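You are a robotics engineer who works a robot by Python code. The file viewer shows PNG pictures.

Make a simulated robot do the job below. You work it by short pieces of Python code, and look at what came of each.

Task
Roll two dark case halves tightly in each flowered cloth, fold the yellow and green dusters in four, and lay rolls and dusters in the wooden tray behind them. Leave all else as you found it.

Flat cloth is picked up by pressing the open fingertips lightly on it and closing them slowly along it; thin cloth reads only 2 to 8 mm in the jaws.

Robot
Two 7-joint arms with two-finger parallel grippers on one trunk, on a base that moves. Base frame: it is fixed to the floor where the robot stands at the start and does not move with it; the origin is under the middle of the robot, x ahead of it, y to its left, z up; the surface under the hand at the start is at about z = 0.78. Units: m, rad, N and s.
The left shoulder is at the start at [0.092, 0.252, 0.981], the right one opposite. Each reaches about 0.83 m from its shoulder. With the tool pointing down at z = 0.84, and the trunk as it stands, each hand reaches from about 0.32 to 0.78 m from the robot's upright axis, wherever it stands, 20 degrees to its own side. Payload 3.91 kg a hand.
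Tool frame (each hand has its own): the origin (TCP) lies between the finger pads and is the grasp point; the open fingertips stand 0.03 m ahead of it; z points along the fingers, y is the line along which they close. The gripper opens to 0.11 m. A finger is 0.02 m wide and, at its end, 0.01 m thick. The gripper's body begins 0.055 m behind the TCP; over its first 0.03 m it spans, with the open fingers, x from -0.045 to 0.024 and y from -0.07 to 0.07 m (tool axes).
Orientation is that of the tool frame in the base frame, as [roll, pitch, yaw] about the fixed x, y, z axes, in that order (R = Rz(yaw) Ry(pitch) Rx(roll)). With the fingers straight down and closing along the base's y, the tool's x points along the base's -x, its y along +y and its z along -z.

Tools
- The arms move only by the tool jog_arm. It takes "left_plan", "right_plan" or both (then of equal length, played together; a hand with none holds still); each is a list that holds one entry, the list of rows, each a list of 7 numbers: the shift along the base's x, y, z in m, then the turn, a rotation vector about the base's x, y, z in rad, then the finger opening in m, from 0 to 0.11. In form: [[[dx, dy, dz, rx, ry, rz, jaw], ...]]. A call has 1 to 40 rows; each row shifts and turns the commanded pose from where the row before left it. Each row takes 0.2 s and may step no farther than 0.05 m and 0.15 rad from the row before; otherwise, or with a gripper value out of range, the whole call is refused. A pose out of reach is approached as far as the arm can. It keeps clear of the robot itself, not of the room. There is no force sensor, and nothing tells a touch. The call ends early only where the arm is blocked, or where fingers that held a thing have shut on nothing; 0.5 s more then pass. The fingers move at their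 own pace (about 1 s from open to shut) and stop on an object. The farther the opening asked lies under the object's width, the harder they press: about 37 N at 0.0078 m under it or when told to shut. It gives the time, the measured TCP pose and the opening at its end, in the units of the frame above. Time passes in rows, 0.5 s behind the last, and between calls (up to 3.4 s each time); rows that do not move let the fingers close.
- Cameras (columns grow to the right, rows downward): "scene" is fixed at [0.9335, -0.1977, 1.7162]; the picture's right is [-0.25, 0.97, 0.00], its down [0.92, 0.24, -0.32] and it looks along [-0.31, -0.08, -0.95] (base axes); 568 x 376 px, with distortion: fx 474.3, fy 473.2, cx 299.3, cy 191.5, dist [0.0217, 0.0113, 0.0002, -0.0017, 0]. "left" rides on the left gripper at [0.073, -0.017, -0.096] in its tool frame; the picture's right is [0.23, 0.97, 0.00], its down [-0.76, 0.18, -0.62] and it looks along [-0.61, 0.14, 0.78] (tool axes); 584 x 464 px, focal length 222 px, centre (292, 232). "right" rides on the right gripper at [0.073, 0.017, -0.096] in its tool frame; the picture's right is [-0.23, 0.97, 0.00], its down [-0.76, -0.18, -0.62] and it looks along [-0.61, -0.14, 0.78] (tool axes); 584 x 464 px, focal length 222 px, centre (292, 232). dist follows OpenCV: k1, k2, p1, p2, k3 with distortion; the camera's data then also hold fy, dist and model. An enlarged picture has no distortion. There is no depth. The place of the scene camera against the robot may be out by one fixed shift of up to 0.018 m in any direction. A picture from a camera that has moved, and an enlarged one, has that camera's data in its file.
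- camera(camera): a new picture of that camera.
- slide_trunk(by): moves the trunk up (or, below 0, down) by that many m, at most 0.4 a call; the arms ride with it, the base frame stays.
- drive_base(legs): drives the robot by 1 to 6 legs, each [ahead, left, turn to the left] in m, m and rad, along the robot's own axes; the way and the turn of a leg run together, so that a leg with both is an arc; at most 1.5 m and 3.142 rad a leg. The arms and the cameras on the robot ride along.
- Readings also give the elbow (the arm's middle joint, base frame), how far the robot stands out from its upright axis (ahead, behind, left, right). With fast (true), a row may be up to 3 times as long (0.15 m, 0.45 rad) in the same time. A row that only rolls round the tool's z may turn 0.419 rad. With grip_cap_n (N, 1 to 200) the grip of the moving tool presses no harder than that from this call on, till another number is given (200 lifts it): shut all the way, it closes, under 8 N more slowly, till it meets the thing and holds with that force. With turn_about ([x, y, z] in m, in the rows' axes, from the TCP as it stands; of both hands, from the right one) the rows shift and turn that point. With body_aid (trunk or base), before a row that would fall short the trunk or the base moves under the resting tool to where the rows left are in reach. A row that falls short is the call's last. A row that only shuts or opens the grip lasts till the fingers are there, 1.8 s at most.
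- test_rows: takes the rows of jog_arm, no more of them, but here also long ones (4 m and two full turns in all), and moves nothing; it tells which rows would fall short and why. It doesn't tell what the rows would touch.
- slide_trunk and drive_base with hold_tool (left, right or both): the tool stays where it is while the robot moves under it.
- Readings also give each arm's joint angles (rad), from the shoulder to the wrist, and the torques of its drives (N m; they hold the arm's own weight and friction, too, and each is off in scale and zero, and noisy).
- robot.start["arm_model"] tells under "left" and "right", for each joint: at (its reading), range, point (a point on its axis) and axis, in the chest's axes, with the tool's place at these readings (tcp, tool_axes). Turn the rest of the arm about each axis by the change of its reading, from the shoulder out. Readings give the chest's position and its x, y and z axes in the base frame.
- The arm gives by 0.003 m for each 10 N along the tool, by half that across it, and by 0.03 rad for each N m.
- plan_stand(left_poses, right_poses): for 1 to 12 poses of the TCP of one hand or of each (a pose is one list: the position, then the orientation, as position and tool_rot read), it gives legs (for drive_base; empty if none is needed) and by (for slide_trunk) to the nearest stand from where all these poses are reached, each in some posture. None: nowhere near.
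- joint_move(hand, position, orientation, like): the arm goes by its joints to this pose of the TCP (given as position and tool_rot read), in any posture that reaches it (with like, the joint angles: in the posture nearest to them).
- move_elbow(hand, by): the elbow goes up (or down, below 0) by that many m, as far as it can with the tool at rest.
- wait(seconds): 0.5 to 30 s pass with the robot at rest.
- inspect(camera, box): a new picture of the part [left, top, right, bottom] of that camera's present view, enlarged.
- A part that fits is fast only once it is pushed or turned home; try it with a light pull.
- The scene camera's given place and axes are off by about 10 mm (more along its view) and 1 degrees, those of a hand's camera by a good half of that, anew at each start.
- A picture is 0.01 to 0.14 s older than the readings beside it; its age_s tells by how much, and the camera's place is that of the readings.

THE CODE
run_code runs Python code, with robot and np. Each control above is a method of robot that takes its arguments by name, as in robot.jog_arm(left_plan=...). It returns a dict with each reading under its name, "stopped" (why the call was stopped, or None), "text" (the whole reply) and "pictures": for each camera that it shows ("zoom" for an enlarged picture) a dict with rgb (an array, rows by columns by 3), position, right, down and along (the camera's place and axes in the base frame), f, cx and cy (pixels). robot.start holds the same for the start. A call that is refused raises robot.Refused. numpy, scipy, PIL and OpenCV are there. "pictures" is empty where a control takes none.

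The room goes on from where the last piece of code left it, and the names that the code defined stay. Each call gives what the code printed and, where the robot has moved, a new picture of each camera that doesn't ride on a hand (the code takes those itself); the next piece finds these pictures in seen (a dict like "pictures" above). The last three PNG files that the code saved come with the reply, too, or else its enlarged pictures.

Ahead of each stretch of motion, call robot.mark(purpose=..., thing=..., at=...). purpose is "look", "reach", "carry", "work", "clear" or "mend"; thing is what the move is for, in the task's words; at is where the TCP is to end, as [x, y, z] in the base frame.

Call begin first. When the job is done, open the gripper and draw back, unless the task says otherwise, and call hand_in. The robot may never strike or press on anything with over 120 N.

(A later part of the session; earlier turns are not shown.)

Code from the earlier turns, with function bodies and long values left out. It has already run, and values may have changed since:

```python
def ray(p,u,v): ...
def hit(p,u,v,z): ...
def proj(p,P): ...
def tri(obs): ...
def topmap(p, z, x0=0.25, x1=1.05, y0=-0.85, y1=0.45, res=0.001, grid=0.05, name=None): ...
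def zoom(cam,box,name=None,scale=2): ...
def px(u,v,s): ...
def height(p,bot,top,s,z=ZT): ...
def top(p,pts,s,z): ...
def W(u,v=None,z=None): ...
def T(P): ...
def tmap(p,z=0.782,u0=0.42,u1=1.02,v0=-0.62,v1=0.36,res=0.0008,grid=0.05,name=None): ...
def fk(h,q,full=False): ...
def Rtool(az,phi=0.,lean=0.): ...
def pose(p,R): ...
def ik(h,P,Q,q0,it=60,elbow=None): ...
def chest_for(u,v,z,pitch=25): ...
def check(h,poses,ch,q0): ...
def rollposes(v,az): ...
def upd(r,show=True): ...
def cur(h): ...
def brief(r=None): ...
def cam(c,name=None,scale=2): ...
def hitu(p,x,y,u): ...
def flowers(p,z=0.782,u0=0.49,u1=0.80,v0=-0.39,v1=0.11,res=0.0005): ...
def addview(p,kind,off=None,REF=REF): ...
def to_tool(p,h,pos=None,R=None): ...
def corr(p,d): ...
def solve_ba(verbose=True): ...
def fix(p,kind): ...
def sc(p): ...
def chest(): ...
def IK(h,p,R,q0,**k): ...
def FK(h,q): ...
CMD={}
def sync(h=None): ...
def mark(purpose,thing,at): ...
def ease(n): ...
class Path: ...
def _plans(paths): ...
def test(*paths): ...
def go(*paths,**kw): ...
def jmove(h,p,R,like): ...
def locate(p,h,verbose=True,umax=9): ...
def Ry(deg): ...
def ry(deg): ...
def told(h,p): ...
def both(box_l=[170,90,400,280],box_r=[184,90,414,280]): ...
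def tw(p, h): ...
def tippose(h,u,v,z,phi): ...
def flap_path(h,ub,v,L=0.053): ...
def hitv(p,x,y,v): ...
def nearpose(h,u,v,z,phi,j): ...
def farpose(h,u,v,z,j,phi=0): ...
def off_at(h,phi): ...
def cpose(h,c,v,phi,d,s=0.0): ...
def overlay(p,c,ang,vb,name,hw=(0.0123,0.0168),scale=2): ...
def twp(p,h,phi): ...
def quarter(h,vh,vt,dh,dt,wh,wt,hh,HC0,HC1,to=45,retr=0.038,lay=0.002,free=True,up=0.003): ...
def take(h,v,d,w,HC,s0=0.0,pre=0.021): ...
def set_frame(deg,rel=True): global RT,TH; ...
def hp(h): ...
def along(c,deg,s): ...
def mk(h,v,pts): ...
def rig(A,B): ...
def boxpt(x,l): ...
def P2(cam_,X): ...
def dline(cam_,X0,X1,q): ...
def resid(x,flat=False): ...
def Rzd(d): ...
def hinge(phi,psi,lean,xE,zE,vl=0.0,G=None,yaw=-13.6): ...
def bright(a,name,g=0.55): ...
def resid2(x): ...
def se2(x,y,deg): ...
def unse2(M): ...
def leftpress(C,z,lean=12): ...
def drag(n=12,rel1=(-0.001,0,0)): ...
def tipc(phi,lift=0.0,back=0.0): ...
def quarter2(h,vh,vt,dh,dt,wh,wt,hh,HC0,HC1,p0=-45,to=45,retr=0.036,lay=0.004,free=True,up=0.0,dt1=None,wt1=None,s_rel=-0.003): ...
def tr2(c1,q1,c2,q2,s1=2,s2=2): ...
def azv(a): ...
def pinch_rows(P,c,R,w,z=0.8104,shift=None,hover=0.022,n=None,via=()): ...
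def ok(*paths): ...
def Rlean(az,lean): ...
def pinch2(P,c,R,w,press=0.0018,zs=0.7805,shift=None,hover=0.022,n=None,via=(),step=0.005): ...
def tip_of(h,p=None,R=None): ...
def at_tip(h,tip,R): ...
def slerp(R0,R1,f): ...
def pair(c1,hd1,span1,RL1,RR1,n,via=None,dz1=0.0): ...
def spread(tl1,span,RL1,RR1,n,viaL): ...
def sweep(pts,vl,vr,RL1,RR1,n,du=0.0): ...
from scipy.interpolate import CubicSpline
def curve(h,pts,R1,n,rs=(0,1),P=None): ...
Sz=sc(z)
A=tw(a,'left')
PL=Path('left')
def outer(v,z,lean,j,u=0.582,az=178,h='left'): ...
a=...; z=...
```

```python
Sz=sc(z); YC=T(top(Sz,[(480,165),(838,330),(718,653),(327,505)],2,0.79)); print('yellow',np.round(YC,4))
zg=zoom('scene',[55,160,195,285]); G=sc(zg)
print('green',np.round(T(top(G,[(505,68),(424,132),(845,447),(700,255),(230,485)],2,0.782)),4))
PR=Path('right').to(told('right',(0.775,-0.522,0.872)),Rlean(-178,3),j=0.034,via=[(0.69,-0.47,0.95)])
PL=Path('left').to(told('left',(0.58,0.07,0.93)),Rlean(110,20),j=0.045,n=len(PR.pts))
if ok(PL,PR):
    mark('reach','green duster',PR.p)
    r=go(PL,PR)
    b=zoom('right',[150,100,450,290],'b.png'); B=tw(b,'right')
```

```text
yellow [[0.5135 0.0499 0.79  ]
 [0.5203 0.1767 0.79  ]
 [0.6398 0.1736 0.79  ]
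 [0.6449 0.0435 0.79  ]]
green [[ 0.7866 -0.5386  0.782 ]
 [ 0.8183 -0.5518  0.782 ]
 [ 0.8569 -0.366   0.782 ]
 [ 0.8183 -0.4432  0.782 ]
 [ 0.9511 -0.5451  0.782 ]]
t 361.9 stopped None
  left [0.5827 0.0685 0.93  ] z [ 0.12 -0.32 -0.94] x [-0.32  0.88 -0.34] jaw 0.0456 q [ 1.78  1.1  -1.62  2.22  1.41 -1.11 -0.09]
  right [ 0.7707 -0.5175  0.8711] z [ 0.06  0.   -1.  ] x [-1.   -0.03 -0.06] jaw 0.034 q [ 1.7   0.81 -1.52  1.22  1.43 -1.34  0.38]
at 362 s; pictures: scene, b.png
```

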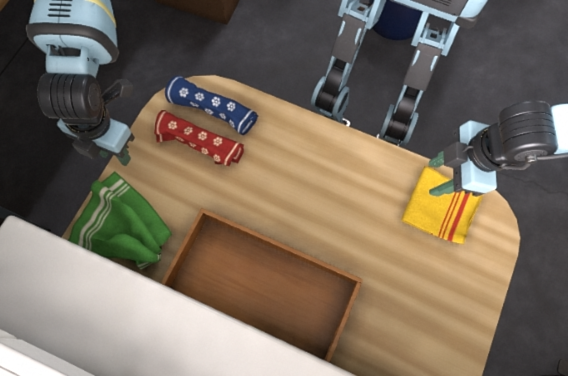

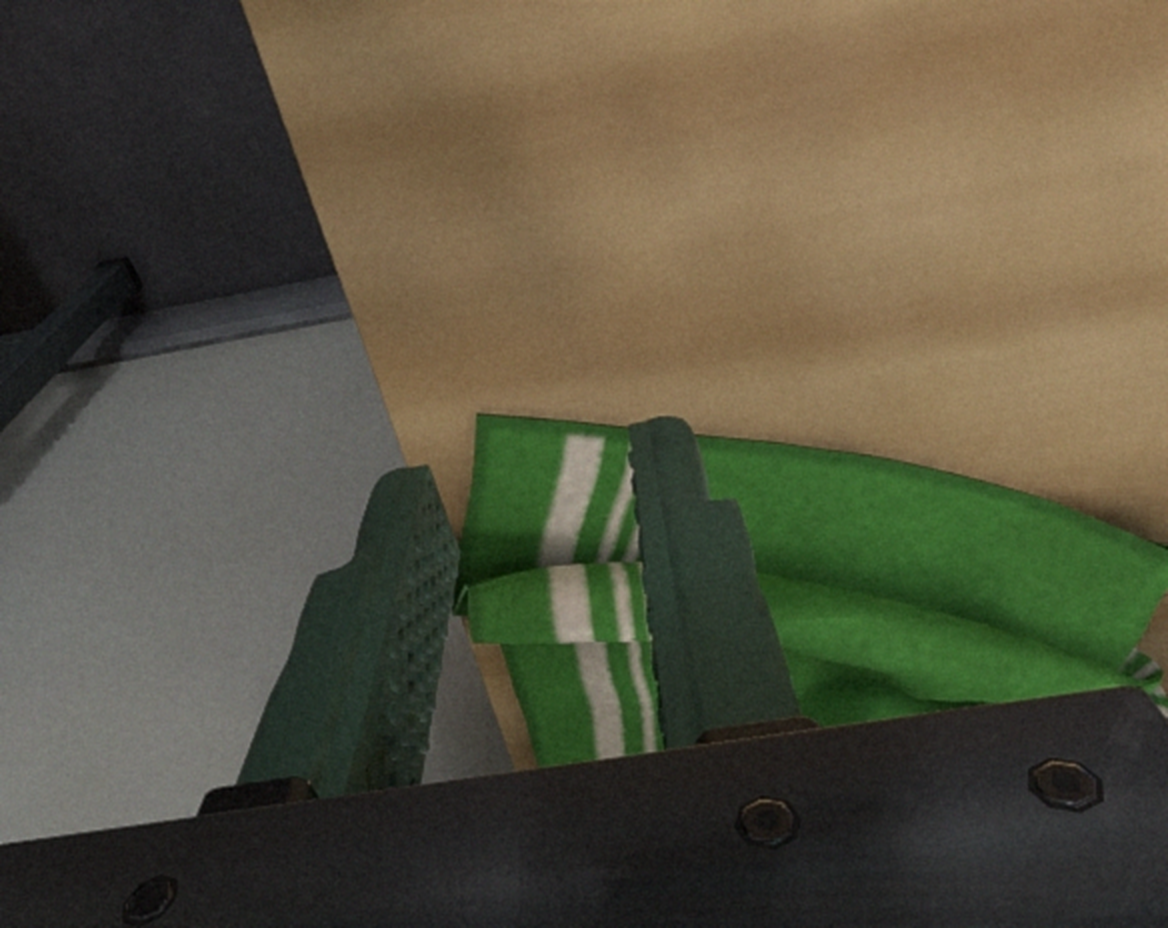

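```python
print('P',tr2(B,(478,413),G,(505,68)),'stripe',tr2(B,(567,434),G,(542,113)),'pleat',tr2(B,(549,568),G,(447,160)))
print(np.round(T(top(B,[(478,413),(462,540),(630,424),(385,400),(430,530)],2,0.7805)),4))
```

```text
P (array([ 0.7878, -0.5381,  0.786 ]), [0.0015, 0.0015]) stripe (array([ 0.7971, -0.5182,  0.786 ]), [0.0018, 0.0018]) pleat (array([ 0.8266, -0.5295,  0.8008]), [0.0001, 0.0001])
[[ 0.7916 -0.5406  0.7805]
 [ 0.8288 -0.5546  0.7805]
 [ 0.8016 -0.5045  0.7805]
 [ 0.7839 -0.5619  0.7805]
 [ 0.8238 -0.5623  0.7805]]
at 362 s; pictures: none, as the robot has not moved
```

```python
cG=np.array([0.789,-0.539,0])+0.0140*azv(71)+0.0115*azv(-19)
PR=pinch2(Path('right'),cG,Rlean(-199,0),0.032,press=0.0024,zs=0.7805,n=4,hover=0.02,via=[(0.792,-0.525,0.86)])
if ok(PR):
    mark('reach','green duster',PR.p)
    r=go(PR,grip_cap_n=14)
    b=zoom('right',[170,100,420,290],'b.png')
```

```text
dev right [-0.0003  0.0004  0.0024] 0.005
t 366.8 stopped None
  left [0.5819 0.0689 0.9304] z [ 0.12 -0.32 -0.94] x [-0.32  0.88 -0.34] jaw 0.0456 q [ 1.78  1.1  -1.62  2.23  1.41 -1.11 -0.09]
  right [ 0.8007 -0.5255  0.8113] z [ 0.  0. -1.] x [-0.95  0.32 -0.  ] jaw 0.0027 q [ 1.64  0.6  -1.53  0.79  1.48 -1.28  0.52]
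at 367 s; pictures: scene, b.png
```

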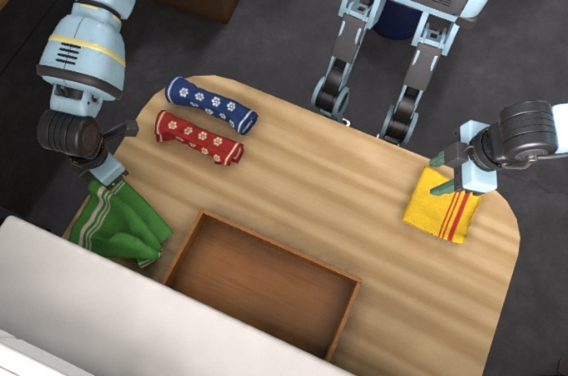

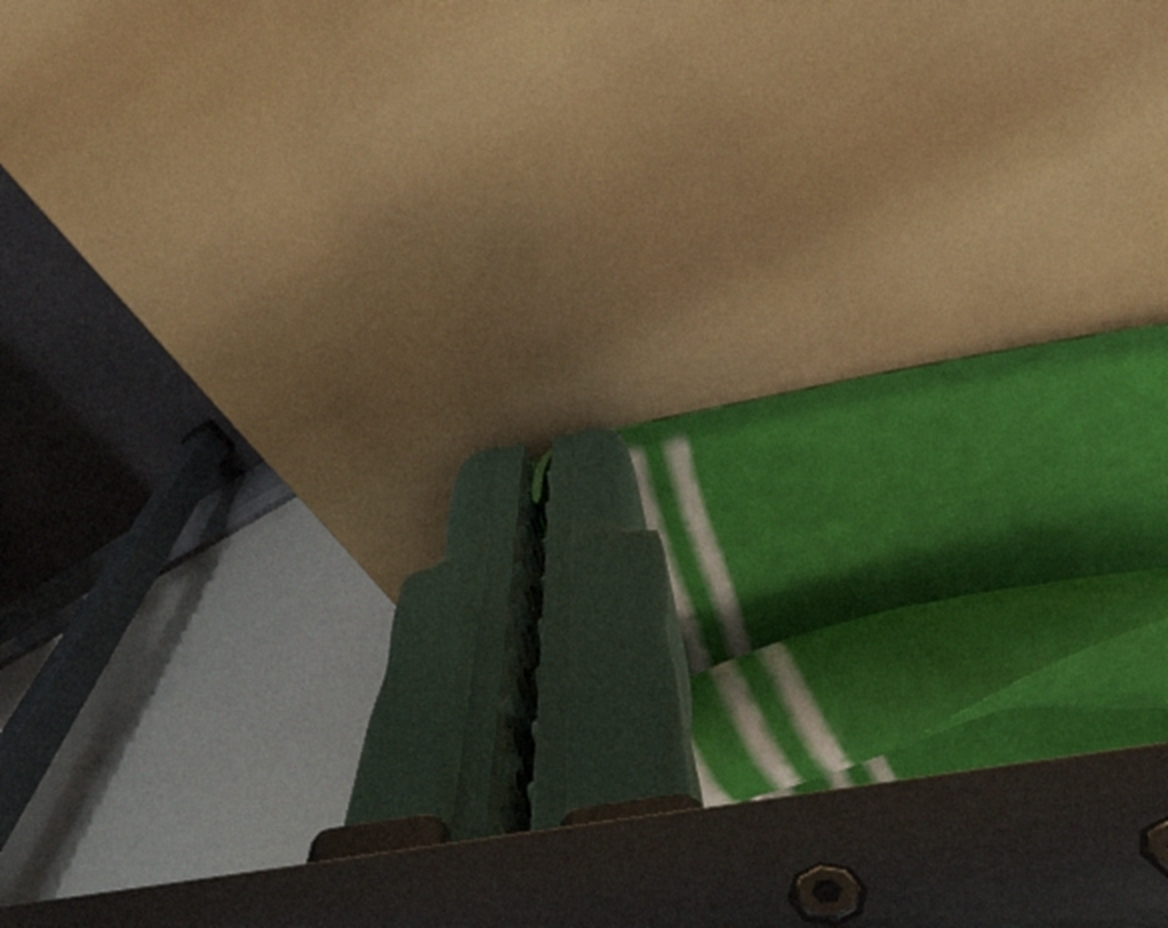

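```python
for ph in (-15,-25,-35):
    PR=curve('right',[(0.795,-0.517,0.89),(0.775,-0.487,1.02),(0.750,-0.42,1.12),(0.725,-0.30,1.15),(0.67,-0.215,1.145),(0.61,-0.195,1.112)],Rtool(-90,ph),22)
    if ok(PR): break
else: ph=None
print(ph)
if ph:
    mark('carry','green duster',PR.p)
    r=go(PR); robot.wait(seconds=0.8)
    z=zoom('scene',[230,40,430,220],'z.png'); pr=cam('right','r.png'); pl=cam('left','l.png')
```

```text
-15
  dev right [-0.0017  0.0007 -0.0006] 0.004
t 371.7 stopped None
  left [0.5822 0.0686 0.9301] z [ 0.12 -0.32 -0.94] x [-0.32  0.88 -0.34] jaw 0.0456 q [ 1.78  1.1  -1.62  2.22  1.4  -1.11 -0.09]
  right [ 0.5972 -0.1907  1.1392] z [ 0.26 -0.   -0.97] x [-0. -1.  0.] jaw 0.0027 q [ 2.24  0.4  -1.43  1.98  1.65 -1.7   0.01]
at 373 s; pictures: scene, z.png, r.png, l.png
```

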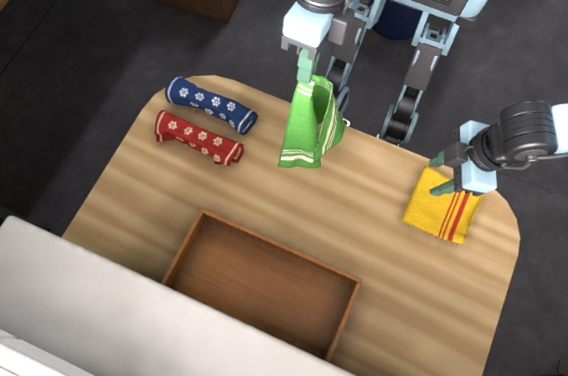

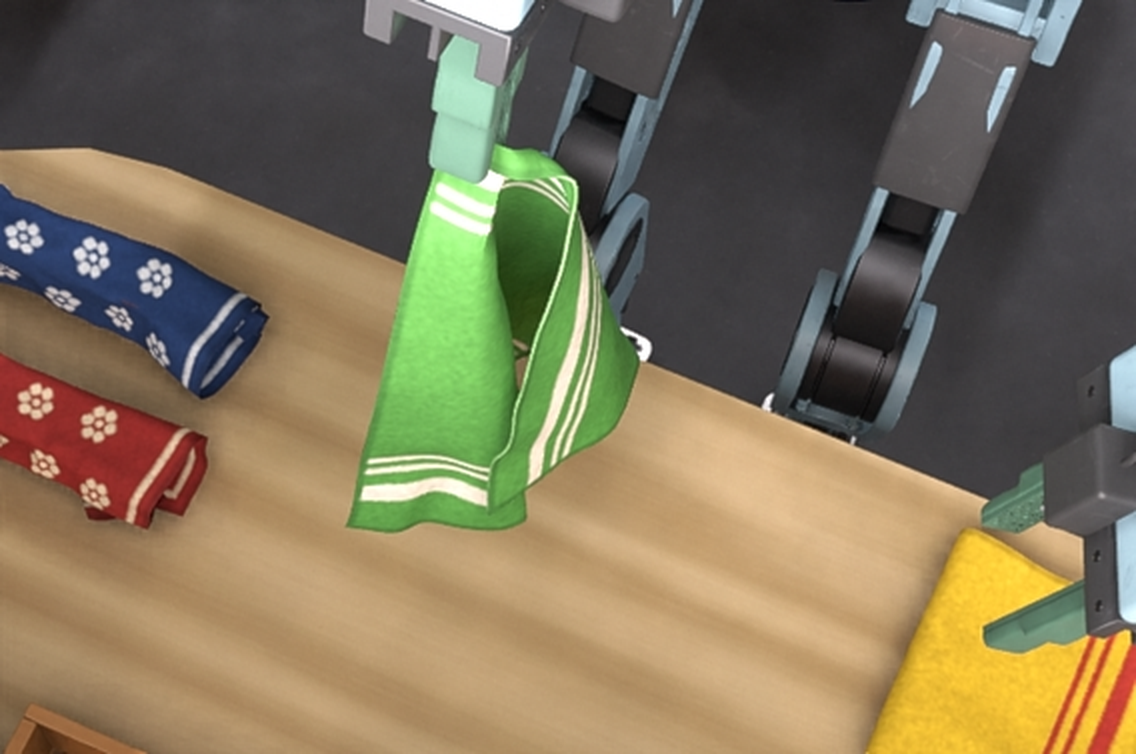

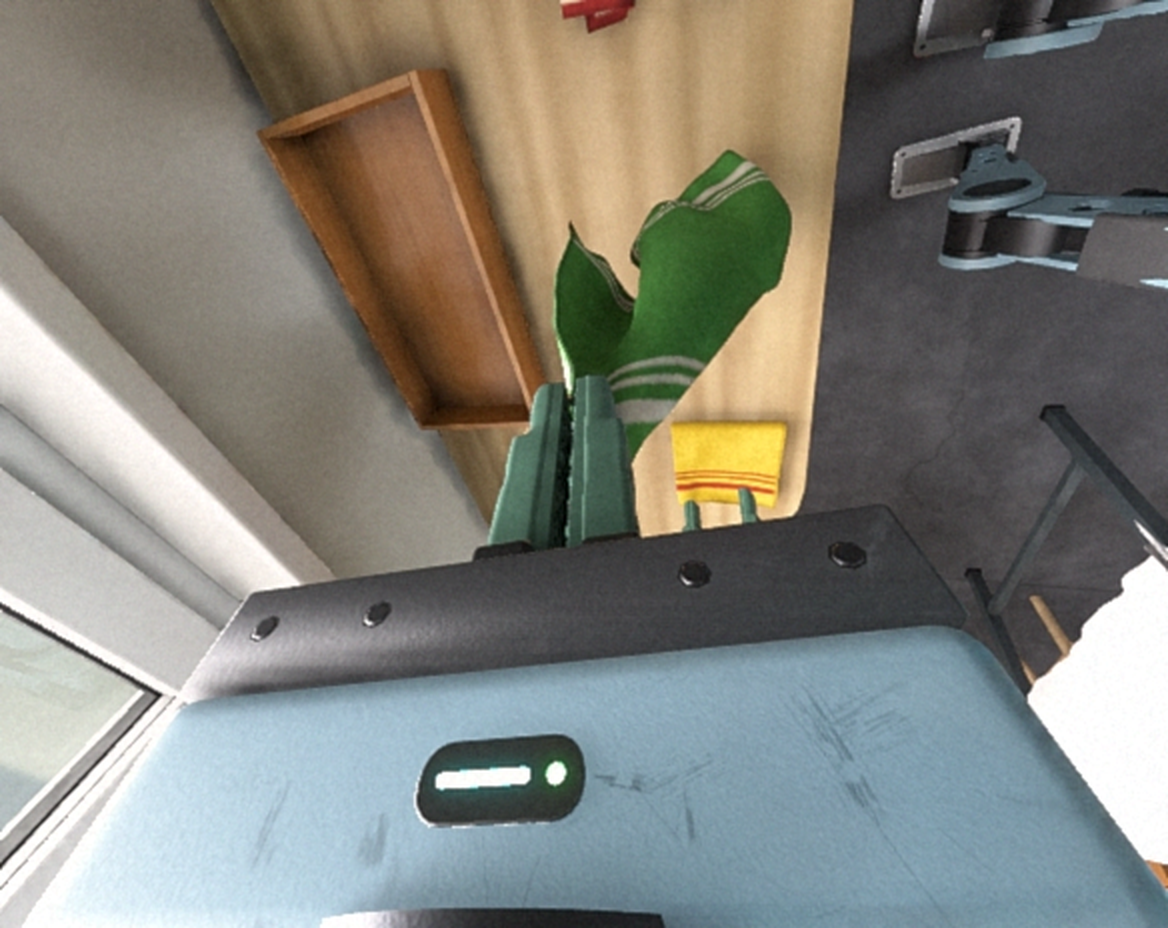

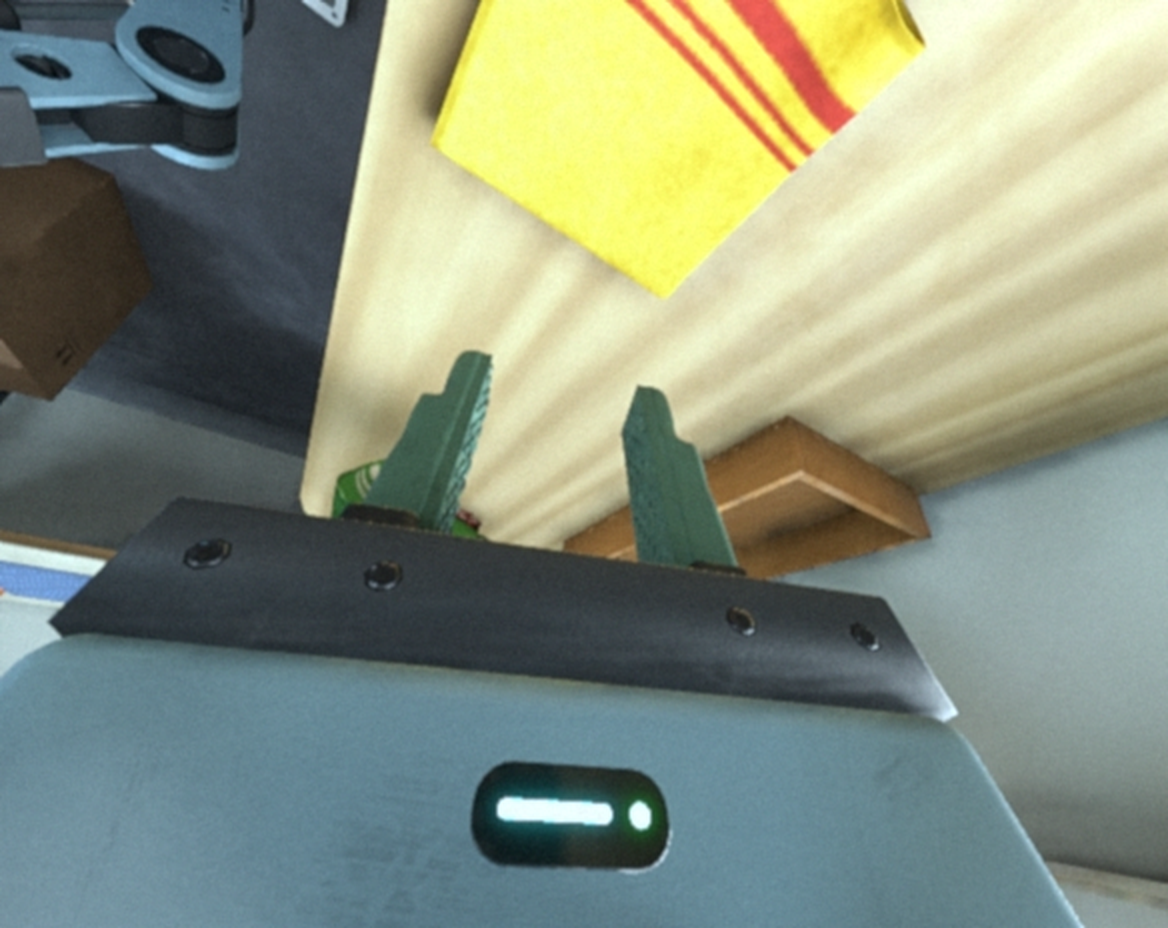

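```python
Sz=sc(z); Bp=tw(pr,'right')
print('NL',tr2(Bp,(571,222),Sz,(346,526)),'FL',np.round(T(top(Bp,[(729,150)],2,0.785)),3))
for zz in (0.86,0.88,0.90): print(zz,np.round(T(top(Sz,[(490,508),(630,400)],2,zz)),3))
PR=curve('right',[(0.605,-0.20,1.128),(0.60,-0.205,1.128)],Rtool(5,-15),16)
PL=Path('left').to(told('left',(0.585,-0.035,0.895)),Rlean(100,60),j=0.05,n=16)
if ok(PL,PR):
    mark('reach','green duster',PL.p)
    r=go(PL,PR); robot.wait(seconds=1.0)
    z=zoom('scene',[250,60,410,210],'z.png'); pr=cam('right','r.png'); pl=cam('left','l.png')
```

```text
NL (array([ 0.6752, -0.2121,  0.8956]), [0.0022, 0.0022]) FL [[ 0.57  -0.219  0.785]]
0.86 [[ 0.629 -0.164  0.86 ]
 [ 0.551 -0.125  0.86 ]]
0.88 [[ 0.636 -0.161  0.88 ]
 [ 0.561 -0.124  0.88 ]]
0.9 [[ 0.644 -0.159  0.9  ]
 [ 0.57  -0.122  0.9  ]]
  dev right [-0.0011  0.0014 -0.0004] 0.004
t 378.4 stopped None
  left [ 0.5876 -0.0367  0.8947] z [ 0.15 -0.85 -0.5 ] x [-0.08  0.49 -0.87] jaw 0.0487 q [ 1.41  1.01 -1.54  2.07  1.78 -0.38 -0.79]
  right [ 0.5877 -0.2     1.1554] z [ 0.26 -0.   -0.97] x [0.96 0.08 0.26] jaw 0.0027 q [ 2.29  0.43 -1.41  2.    1.71 -1.71 -1.65]
at 379 s; pictures: scene, z.png, r.png, l.png
```

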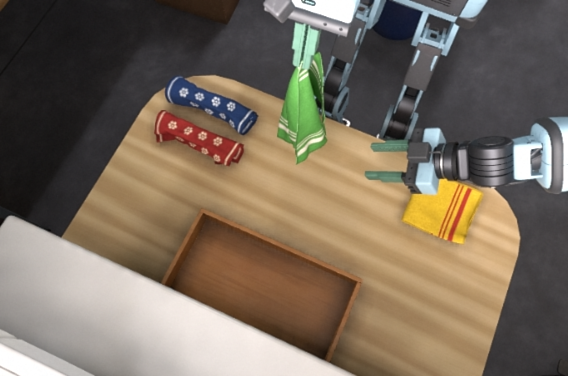

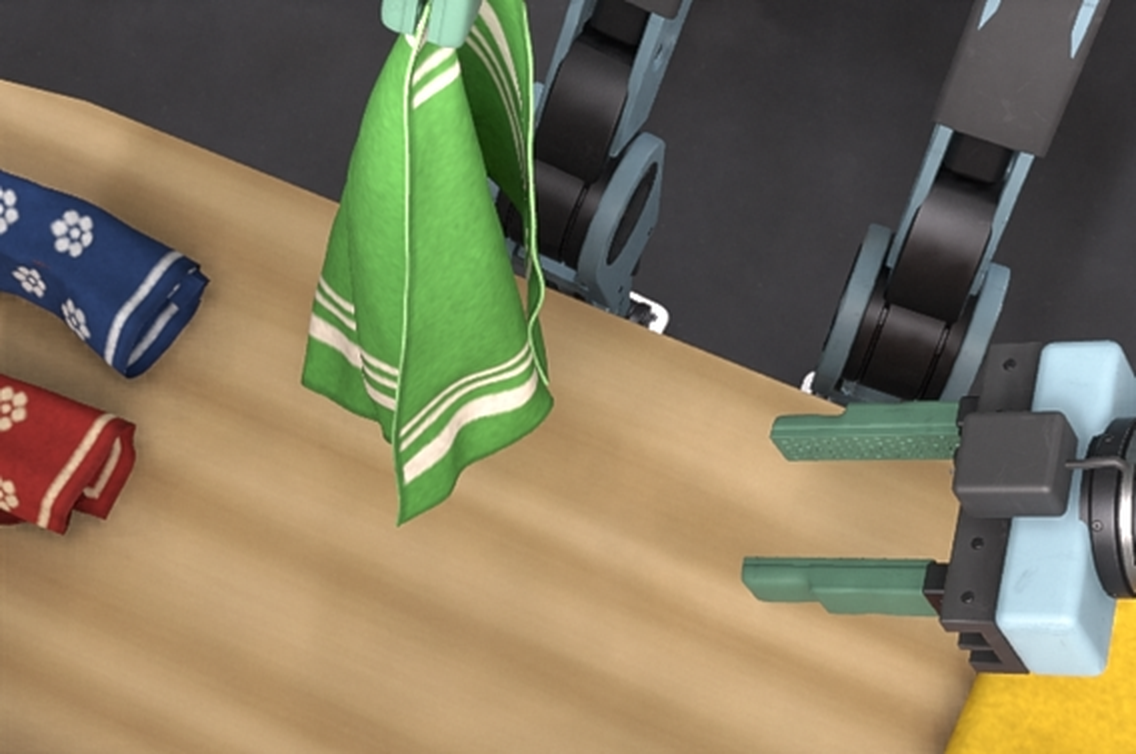

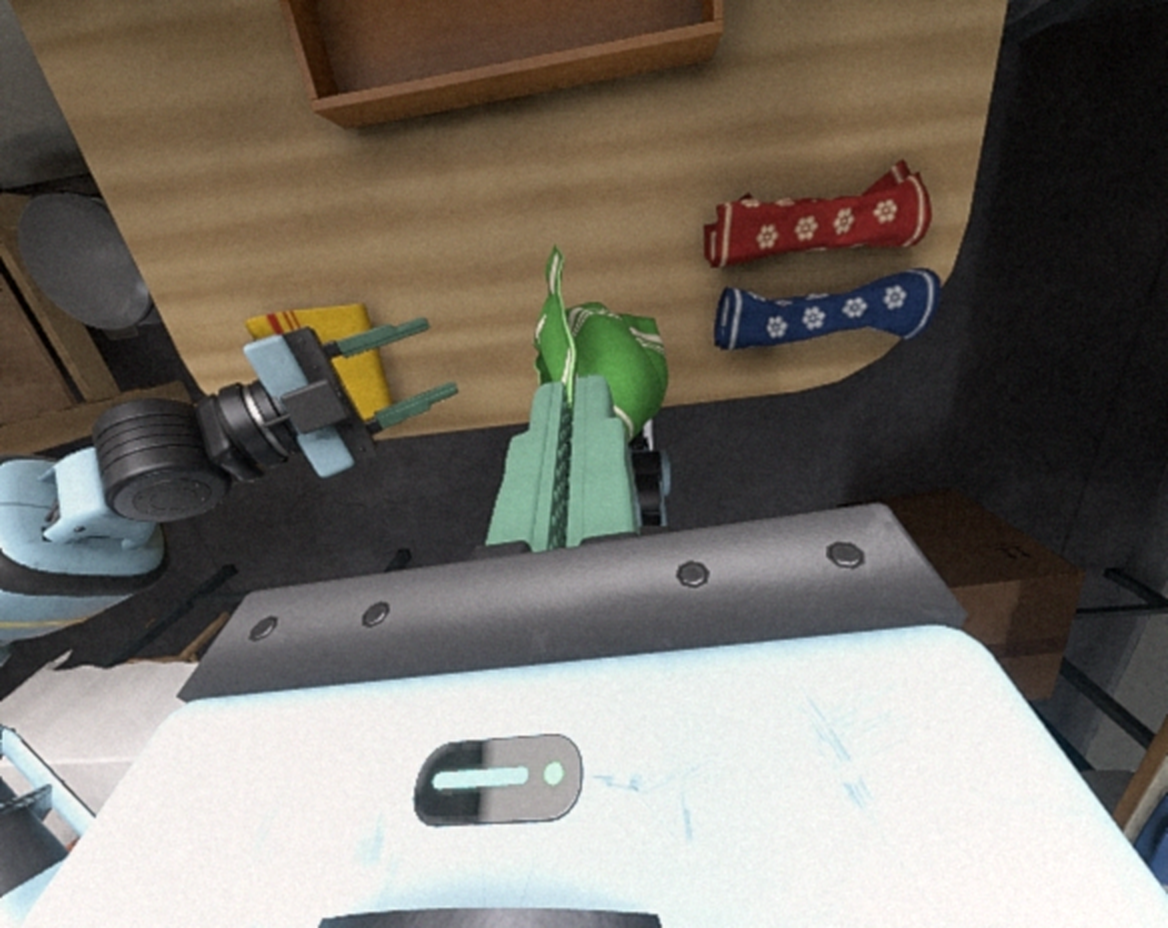

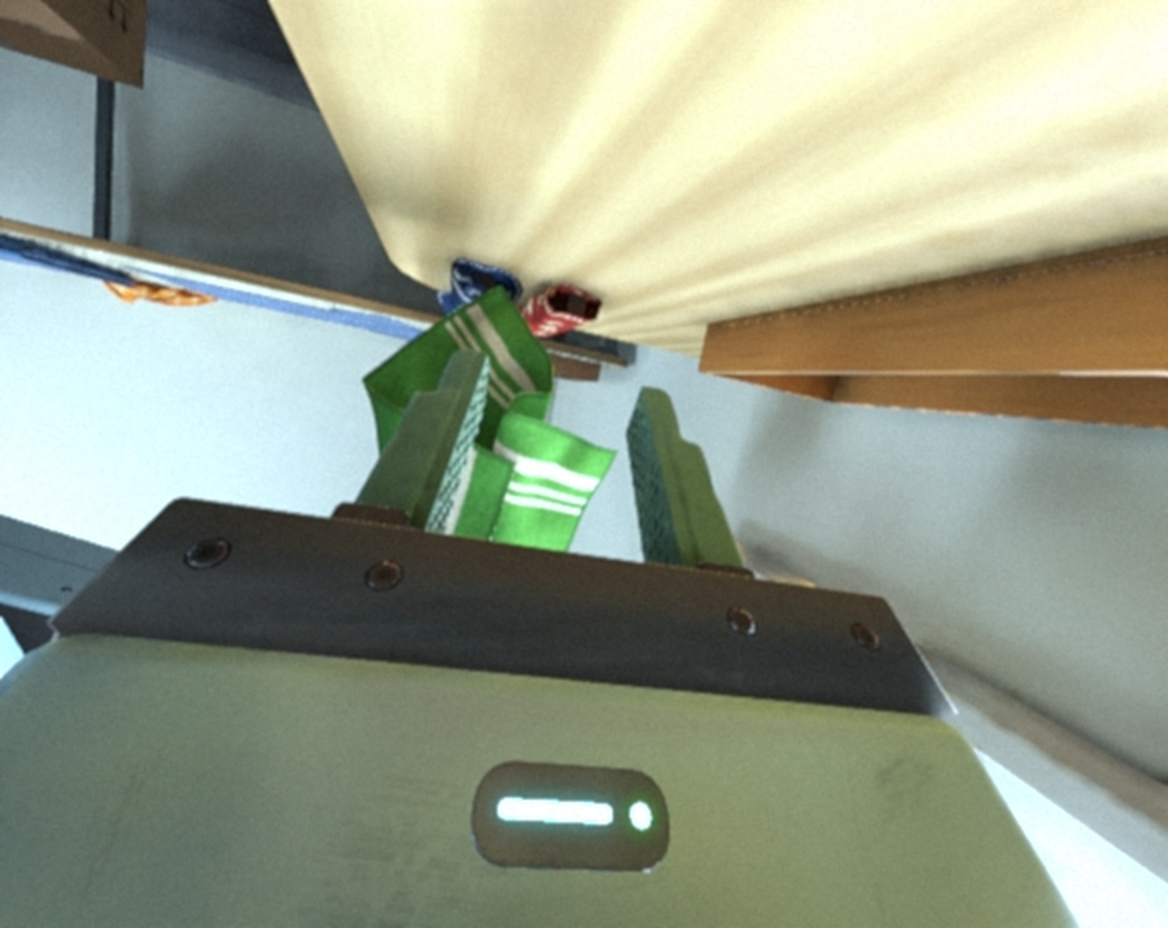

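```python
a=zoom('left',[170,130,320,280],'a.png'); z=zoom('scene',[285,105,345,170],'z.png'); b=zoom('right',[255,110,345,210],'b.png')
A=tw(a,'left'); Sz=sc(z); B=tw(b,'right')
```

```text
at 379 s; pictures: a.png, z.png, b.png
```

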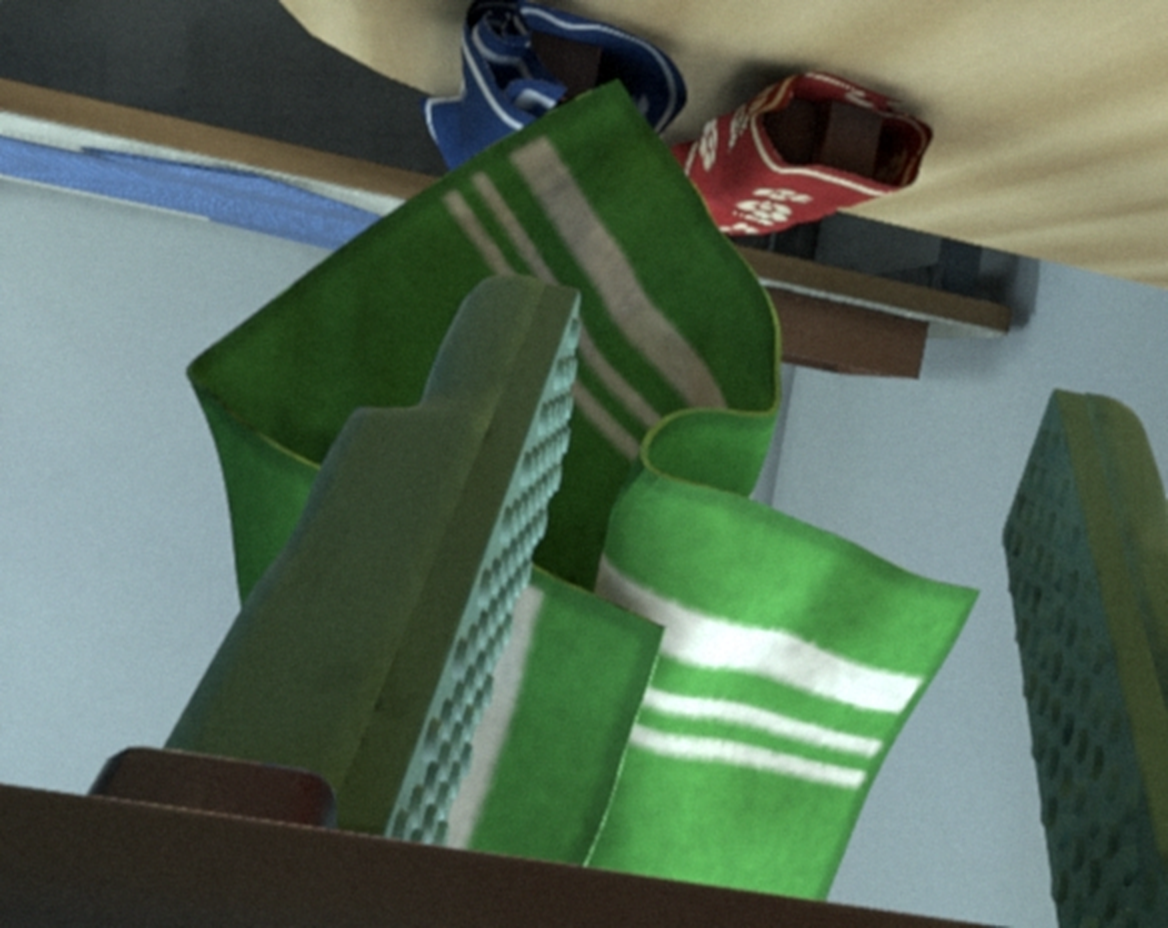

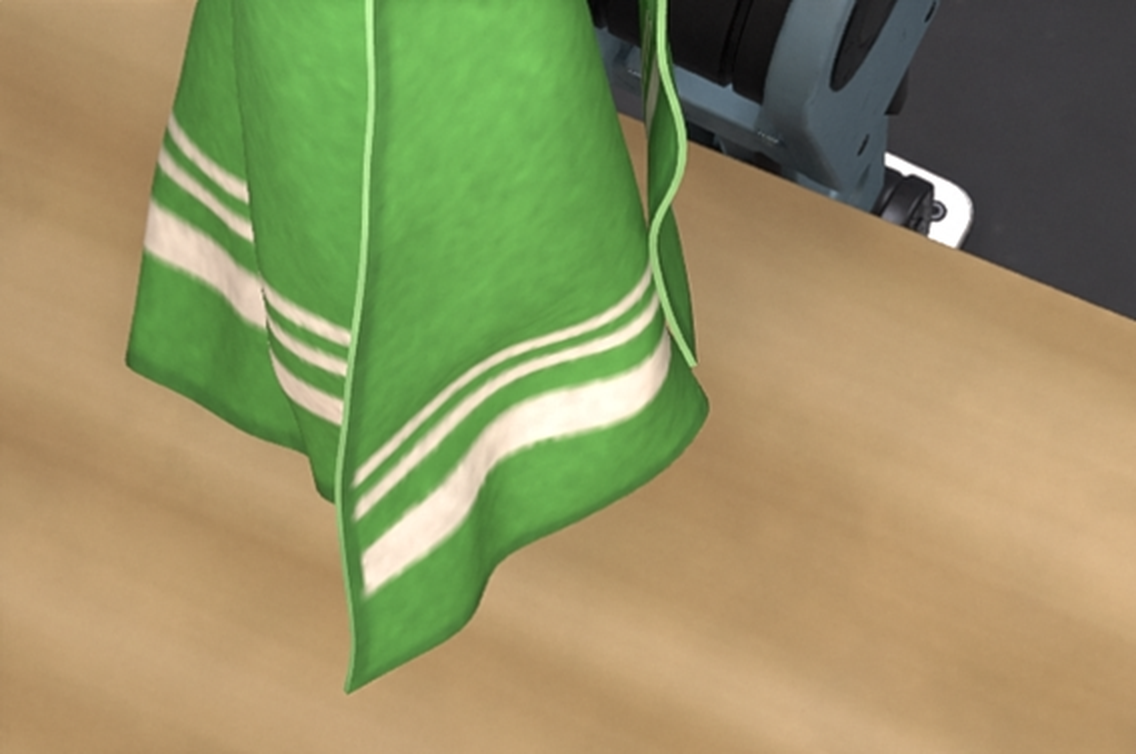

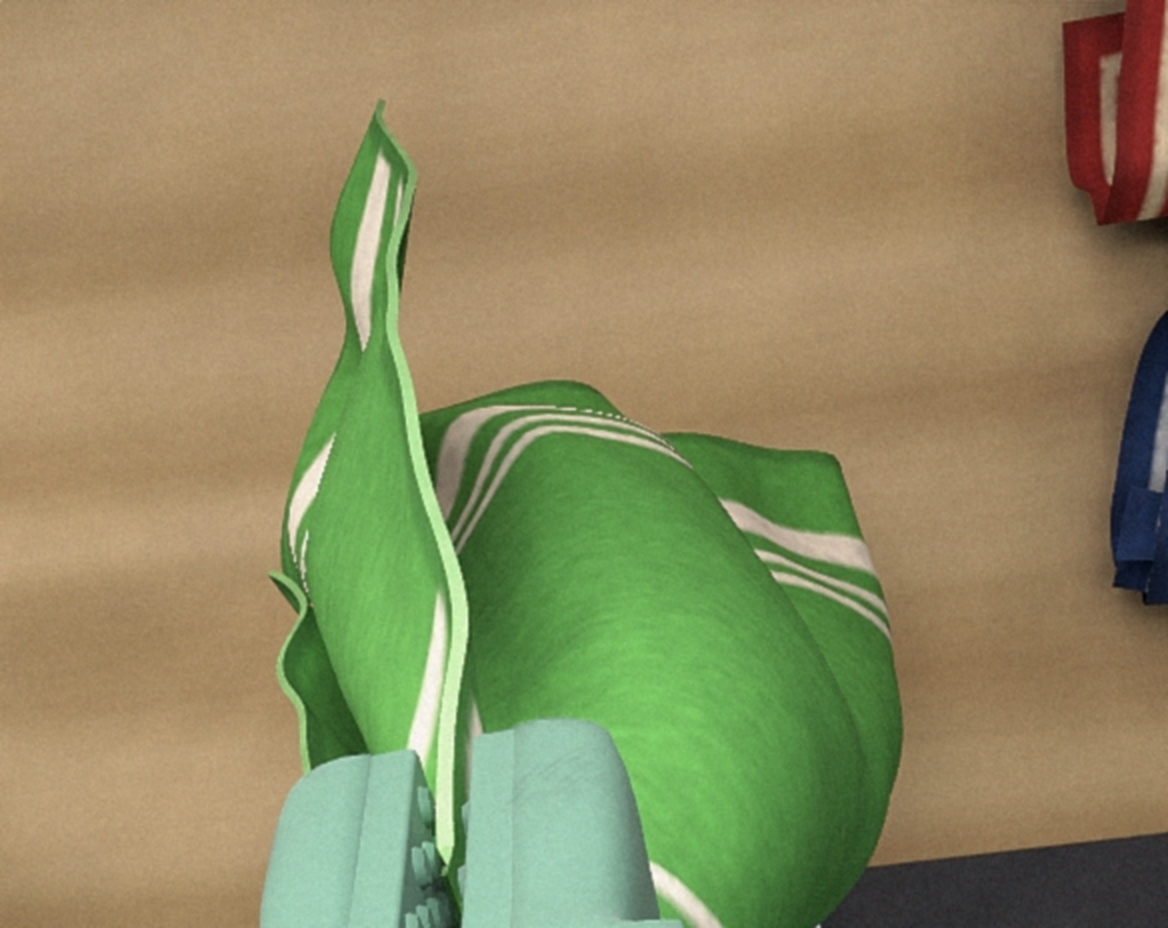

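```python
import inspect as _i
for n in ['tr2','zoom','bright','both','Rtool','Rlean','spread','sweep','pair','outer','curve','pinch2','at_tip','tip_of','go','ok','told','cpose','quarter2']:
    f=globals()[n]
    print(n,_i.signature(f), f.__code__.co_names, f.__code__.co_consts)
print('FR',tr2(A,(664,627),B,(271,574)),tr2(A,(664,627),Sz,(695,363)),tr2(B,(271,574),Sz,(695,363)))
print('NL',tr2(A,(979,590),B,(381,100)),tr2(A,(979,590),Sz,(347,692)),tr2(B,(381,100),Sz,(347,692)))
from PIL import Image
for n,p in (('A',A),('Sz',Sz),('B',B)):
    Image.fromarray(p['rgb']).save(f'/tmp/{n}.png')
```

```text
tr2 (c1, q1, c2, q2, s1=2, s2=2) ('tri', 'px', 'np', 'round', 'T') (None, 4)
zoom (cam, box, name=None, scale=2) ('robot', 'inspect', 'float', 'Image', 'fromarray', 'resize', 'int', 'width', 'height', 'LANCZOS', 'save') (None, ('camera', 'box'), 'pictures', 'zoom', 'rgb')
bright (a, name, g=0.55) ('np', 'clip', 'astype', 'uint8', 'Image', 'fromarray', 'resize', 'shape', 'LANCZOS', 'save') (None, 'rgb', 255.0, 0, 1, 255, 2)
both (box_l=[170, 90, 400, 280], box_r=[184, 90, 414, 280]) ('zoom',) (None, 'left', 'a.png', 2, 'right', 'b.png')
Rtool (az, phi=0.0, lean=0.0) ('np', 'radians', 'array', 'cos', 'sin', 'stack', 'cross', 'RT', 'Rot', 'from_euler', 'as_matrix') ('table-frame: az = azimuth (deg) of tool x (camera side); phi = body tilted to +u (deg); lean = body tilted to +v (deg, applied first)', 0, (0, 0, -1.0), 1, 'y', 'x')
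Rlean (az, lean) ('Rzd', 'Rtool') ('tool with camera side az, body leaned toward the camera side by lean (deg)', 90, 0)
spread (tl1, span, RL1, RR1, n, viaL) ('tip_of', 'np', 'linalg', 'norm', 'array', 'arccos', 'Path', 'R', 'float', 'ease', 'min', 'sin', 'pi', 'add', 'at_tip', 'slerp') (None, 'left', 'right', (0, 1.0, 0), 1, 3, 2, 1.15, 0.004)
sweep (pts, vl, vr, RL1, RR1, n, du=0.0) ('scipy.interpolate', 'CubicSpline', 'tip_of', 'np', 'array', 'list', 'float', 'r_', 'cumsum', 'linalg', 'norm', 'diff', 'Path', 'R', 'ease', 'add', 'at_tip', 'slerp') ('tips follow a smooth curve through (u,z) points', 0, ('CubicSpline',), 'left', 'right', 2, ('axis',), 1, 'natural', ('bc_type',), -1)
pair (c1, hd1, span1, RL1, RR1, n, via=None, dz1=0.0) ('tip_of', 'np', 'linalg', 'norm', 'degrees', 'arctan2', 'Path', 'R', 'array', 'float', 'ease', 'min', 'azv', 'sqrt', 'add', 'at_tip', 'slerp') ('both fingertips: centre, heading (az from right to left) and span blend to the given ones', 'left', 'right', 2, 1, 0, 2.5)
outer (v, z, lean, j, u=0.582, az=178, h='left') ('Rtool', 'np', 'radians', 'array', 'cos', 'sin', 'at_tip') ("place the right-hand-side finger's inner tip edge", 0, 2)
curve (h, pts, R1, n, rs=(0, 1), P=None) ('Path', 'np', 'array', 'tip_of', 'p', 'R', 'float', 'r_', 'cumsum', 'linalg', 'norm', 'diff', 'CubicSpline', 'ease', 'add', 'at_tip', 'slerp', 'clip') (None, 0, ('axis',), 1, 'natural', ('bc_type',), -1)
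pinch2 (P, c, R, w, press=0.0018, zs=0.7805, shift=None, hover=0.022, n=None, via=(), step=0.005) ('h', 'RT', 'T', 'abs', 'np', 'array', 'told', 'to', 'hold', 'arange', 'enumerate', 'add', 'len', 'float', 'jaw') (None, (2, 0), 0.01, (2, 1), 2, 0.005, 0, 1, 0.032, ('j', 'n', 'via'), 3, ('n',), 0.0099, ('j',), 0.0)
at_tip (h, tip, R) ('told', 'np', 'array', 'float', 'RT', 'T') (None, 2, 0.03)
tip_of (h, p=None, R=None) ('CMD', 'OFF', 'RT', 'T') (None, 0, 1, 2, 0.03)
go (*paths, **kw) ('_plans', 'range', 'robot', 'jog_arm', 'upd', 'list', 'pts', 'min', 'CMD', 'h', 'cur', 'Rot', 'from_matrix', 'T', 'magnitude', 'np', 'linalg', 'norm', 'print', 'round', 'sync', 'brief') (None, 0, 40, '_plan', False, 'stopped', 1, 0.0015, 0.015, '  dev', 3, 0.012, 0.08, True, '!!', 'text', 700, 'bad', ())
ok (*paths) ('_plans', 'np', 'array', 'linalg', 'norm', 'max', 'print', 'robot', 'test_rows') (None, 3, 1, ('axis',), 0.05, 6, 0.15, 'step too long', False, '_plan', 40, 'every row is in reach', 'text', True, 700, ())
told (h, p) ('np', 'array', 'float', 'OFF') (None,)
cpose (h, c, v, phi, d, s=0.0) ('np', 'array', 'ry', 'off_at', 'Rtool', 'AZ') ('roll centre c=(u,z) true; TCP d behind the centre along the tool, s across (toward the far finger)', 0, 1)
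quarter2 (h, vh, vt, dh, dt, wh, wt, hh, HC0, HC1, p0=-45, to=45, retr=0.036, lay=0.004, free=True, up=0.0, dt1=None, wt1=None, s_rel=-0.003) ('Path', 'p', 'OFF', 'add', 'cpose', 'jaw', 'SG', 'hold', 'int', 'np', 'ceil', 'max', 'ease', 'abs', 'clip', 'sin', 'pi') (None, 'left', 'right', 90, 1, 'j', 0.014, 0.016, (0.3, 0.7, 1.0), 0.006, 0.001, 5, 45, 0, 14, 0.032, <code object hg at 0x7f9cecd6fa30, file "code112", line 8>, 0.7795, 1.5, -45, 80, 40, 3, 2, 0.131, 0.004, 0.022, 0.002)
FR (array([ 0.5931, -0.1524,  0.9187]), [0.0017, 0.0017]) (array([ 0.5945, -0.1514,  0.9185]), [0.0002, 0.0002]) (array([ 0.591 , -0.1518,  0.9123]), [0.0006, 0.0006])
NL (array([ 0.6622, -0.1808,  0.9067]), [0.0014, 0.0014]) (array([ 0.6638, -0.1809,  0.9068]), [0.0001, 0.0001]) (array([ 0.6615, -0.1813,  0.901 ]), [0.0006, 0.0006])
at 379 s; pictures: A.png, Sz.png, B.png
```

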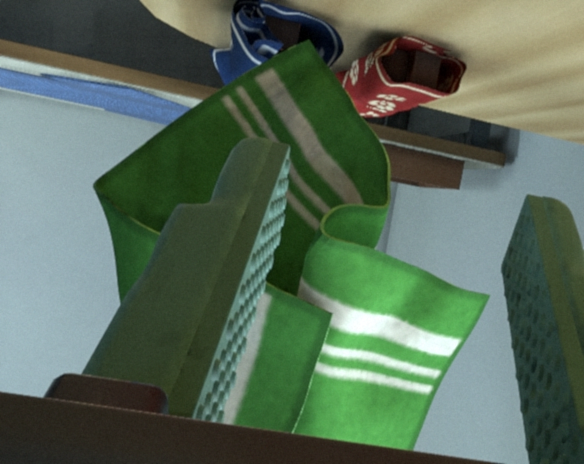

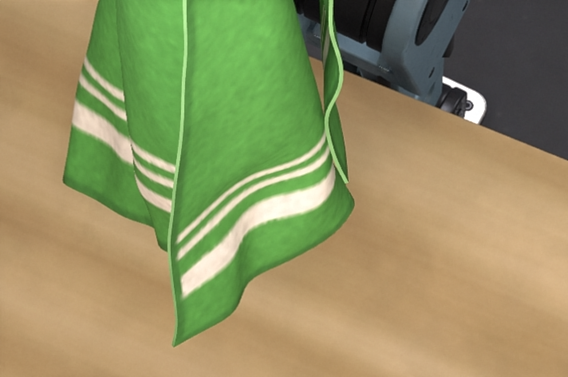

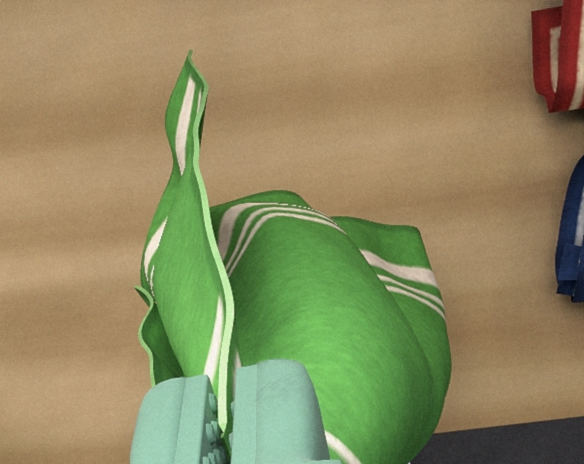

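```python
S=cam('scene'); L=cam('left'); Rr=cam('right')
for n,p in (('S',S),('L',L),('R',Rr)):
    im=Image.fromarray(p['rgb']); im.resize((im.width*2,im.height*2),Image.LANCZOS).save(f'/tmp/{n}.png')
print(tip_of('left'),tip_of('right'))
print(CMD)
print(Rtool(5,-15)); print(Rlean(100,60))
```

```text
[ 0.5895 -0.0606  0.88  ] [ 0.6   -0.205  1.128]
{'left': [array([ 0.5873, -0.0361,  0.8956]), array([[-0.0026,  1.    ,  0.0045],
       [ 0.5   ,  0.0052, -0.866 ],
       [-0.866 ,  0.    , -0.5   ]]), np.float64(0.05)], 'right': [array([ 0.5888, -0.2014,  1.1558]), array([[ 0.9632, -0.0849,  0.2551],
       [-0.0762, -0.9961, -0.0436],
       [ 0.2578,  0.0226, -0.9659]]), 0.0]}
[[ 0.9632 -0.0849  0.2551]
 [-0.0762 -0.9961 -0.0436]
 [ 0.2578  0.0226 -0.9659]]
[[-0.0026  1.      0.0045]
 [ 0.5     0.0052 -0.866 ]
 [-0.866   0.     -0.5   ]]
at 379 s; pictures: S.png, L.png, R.png
```

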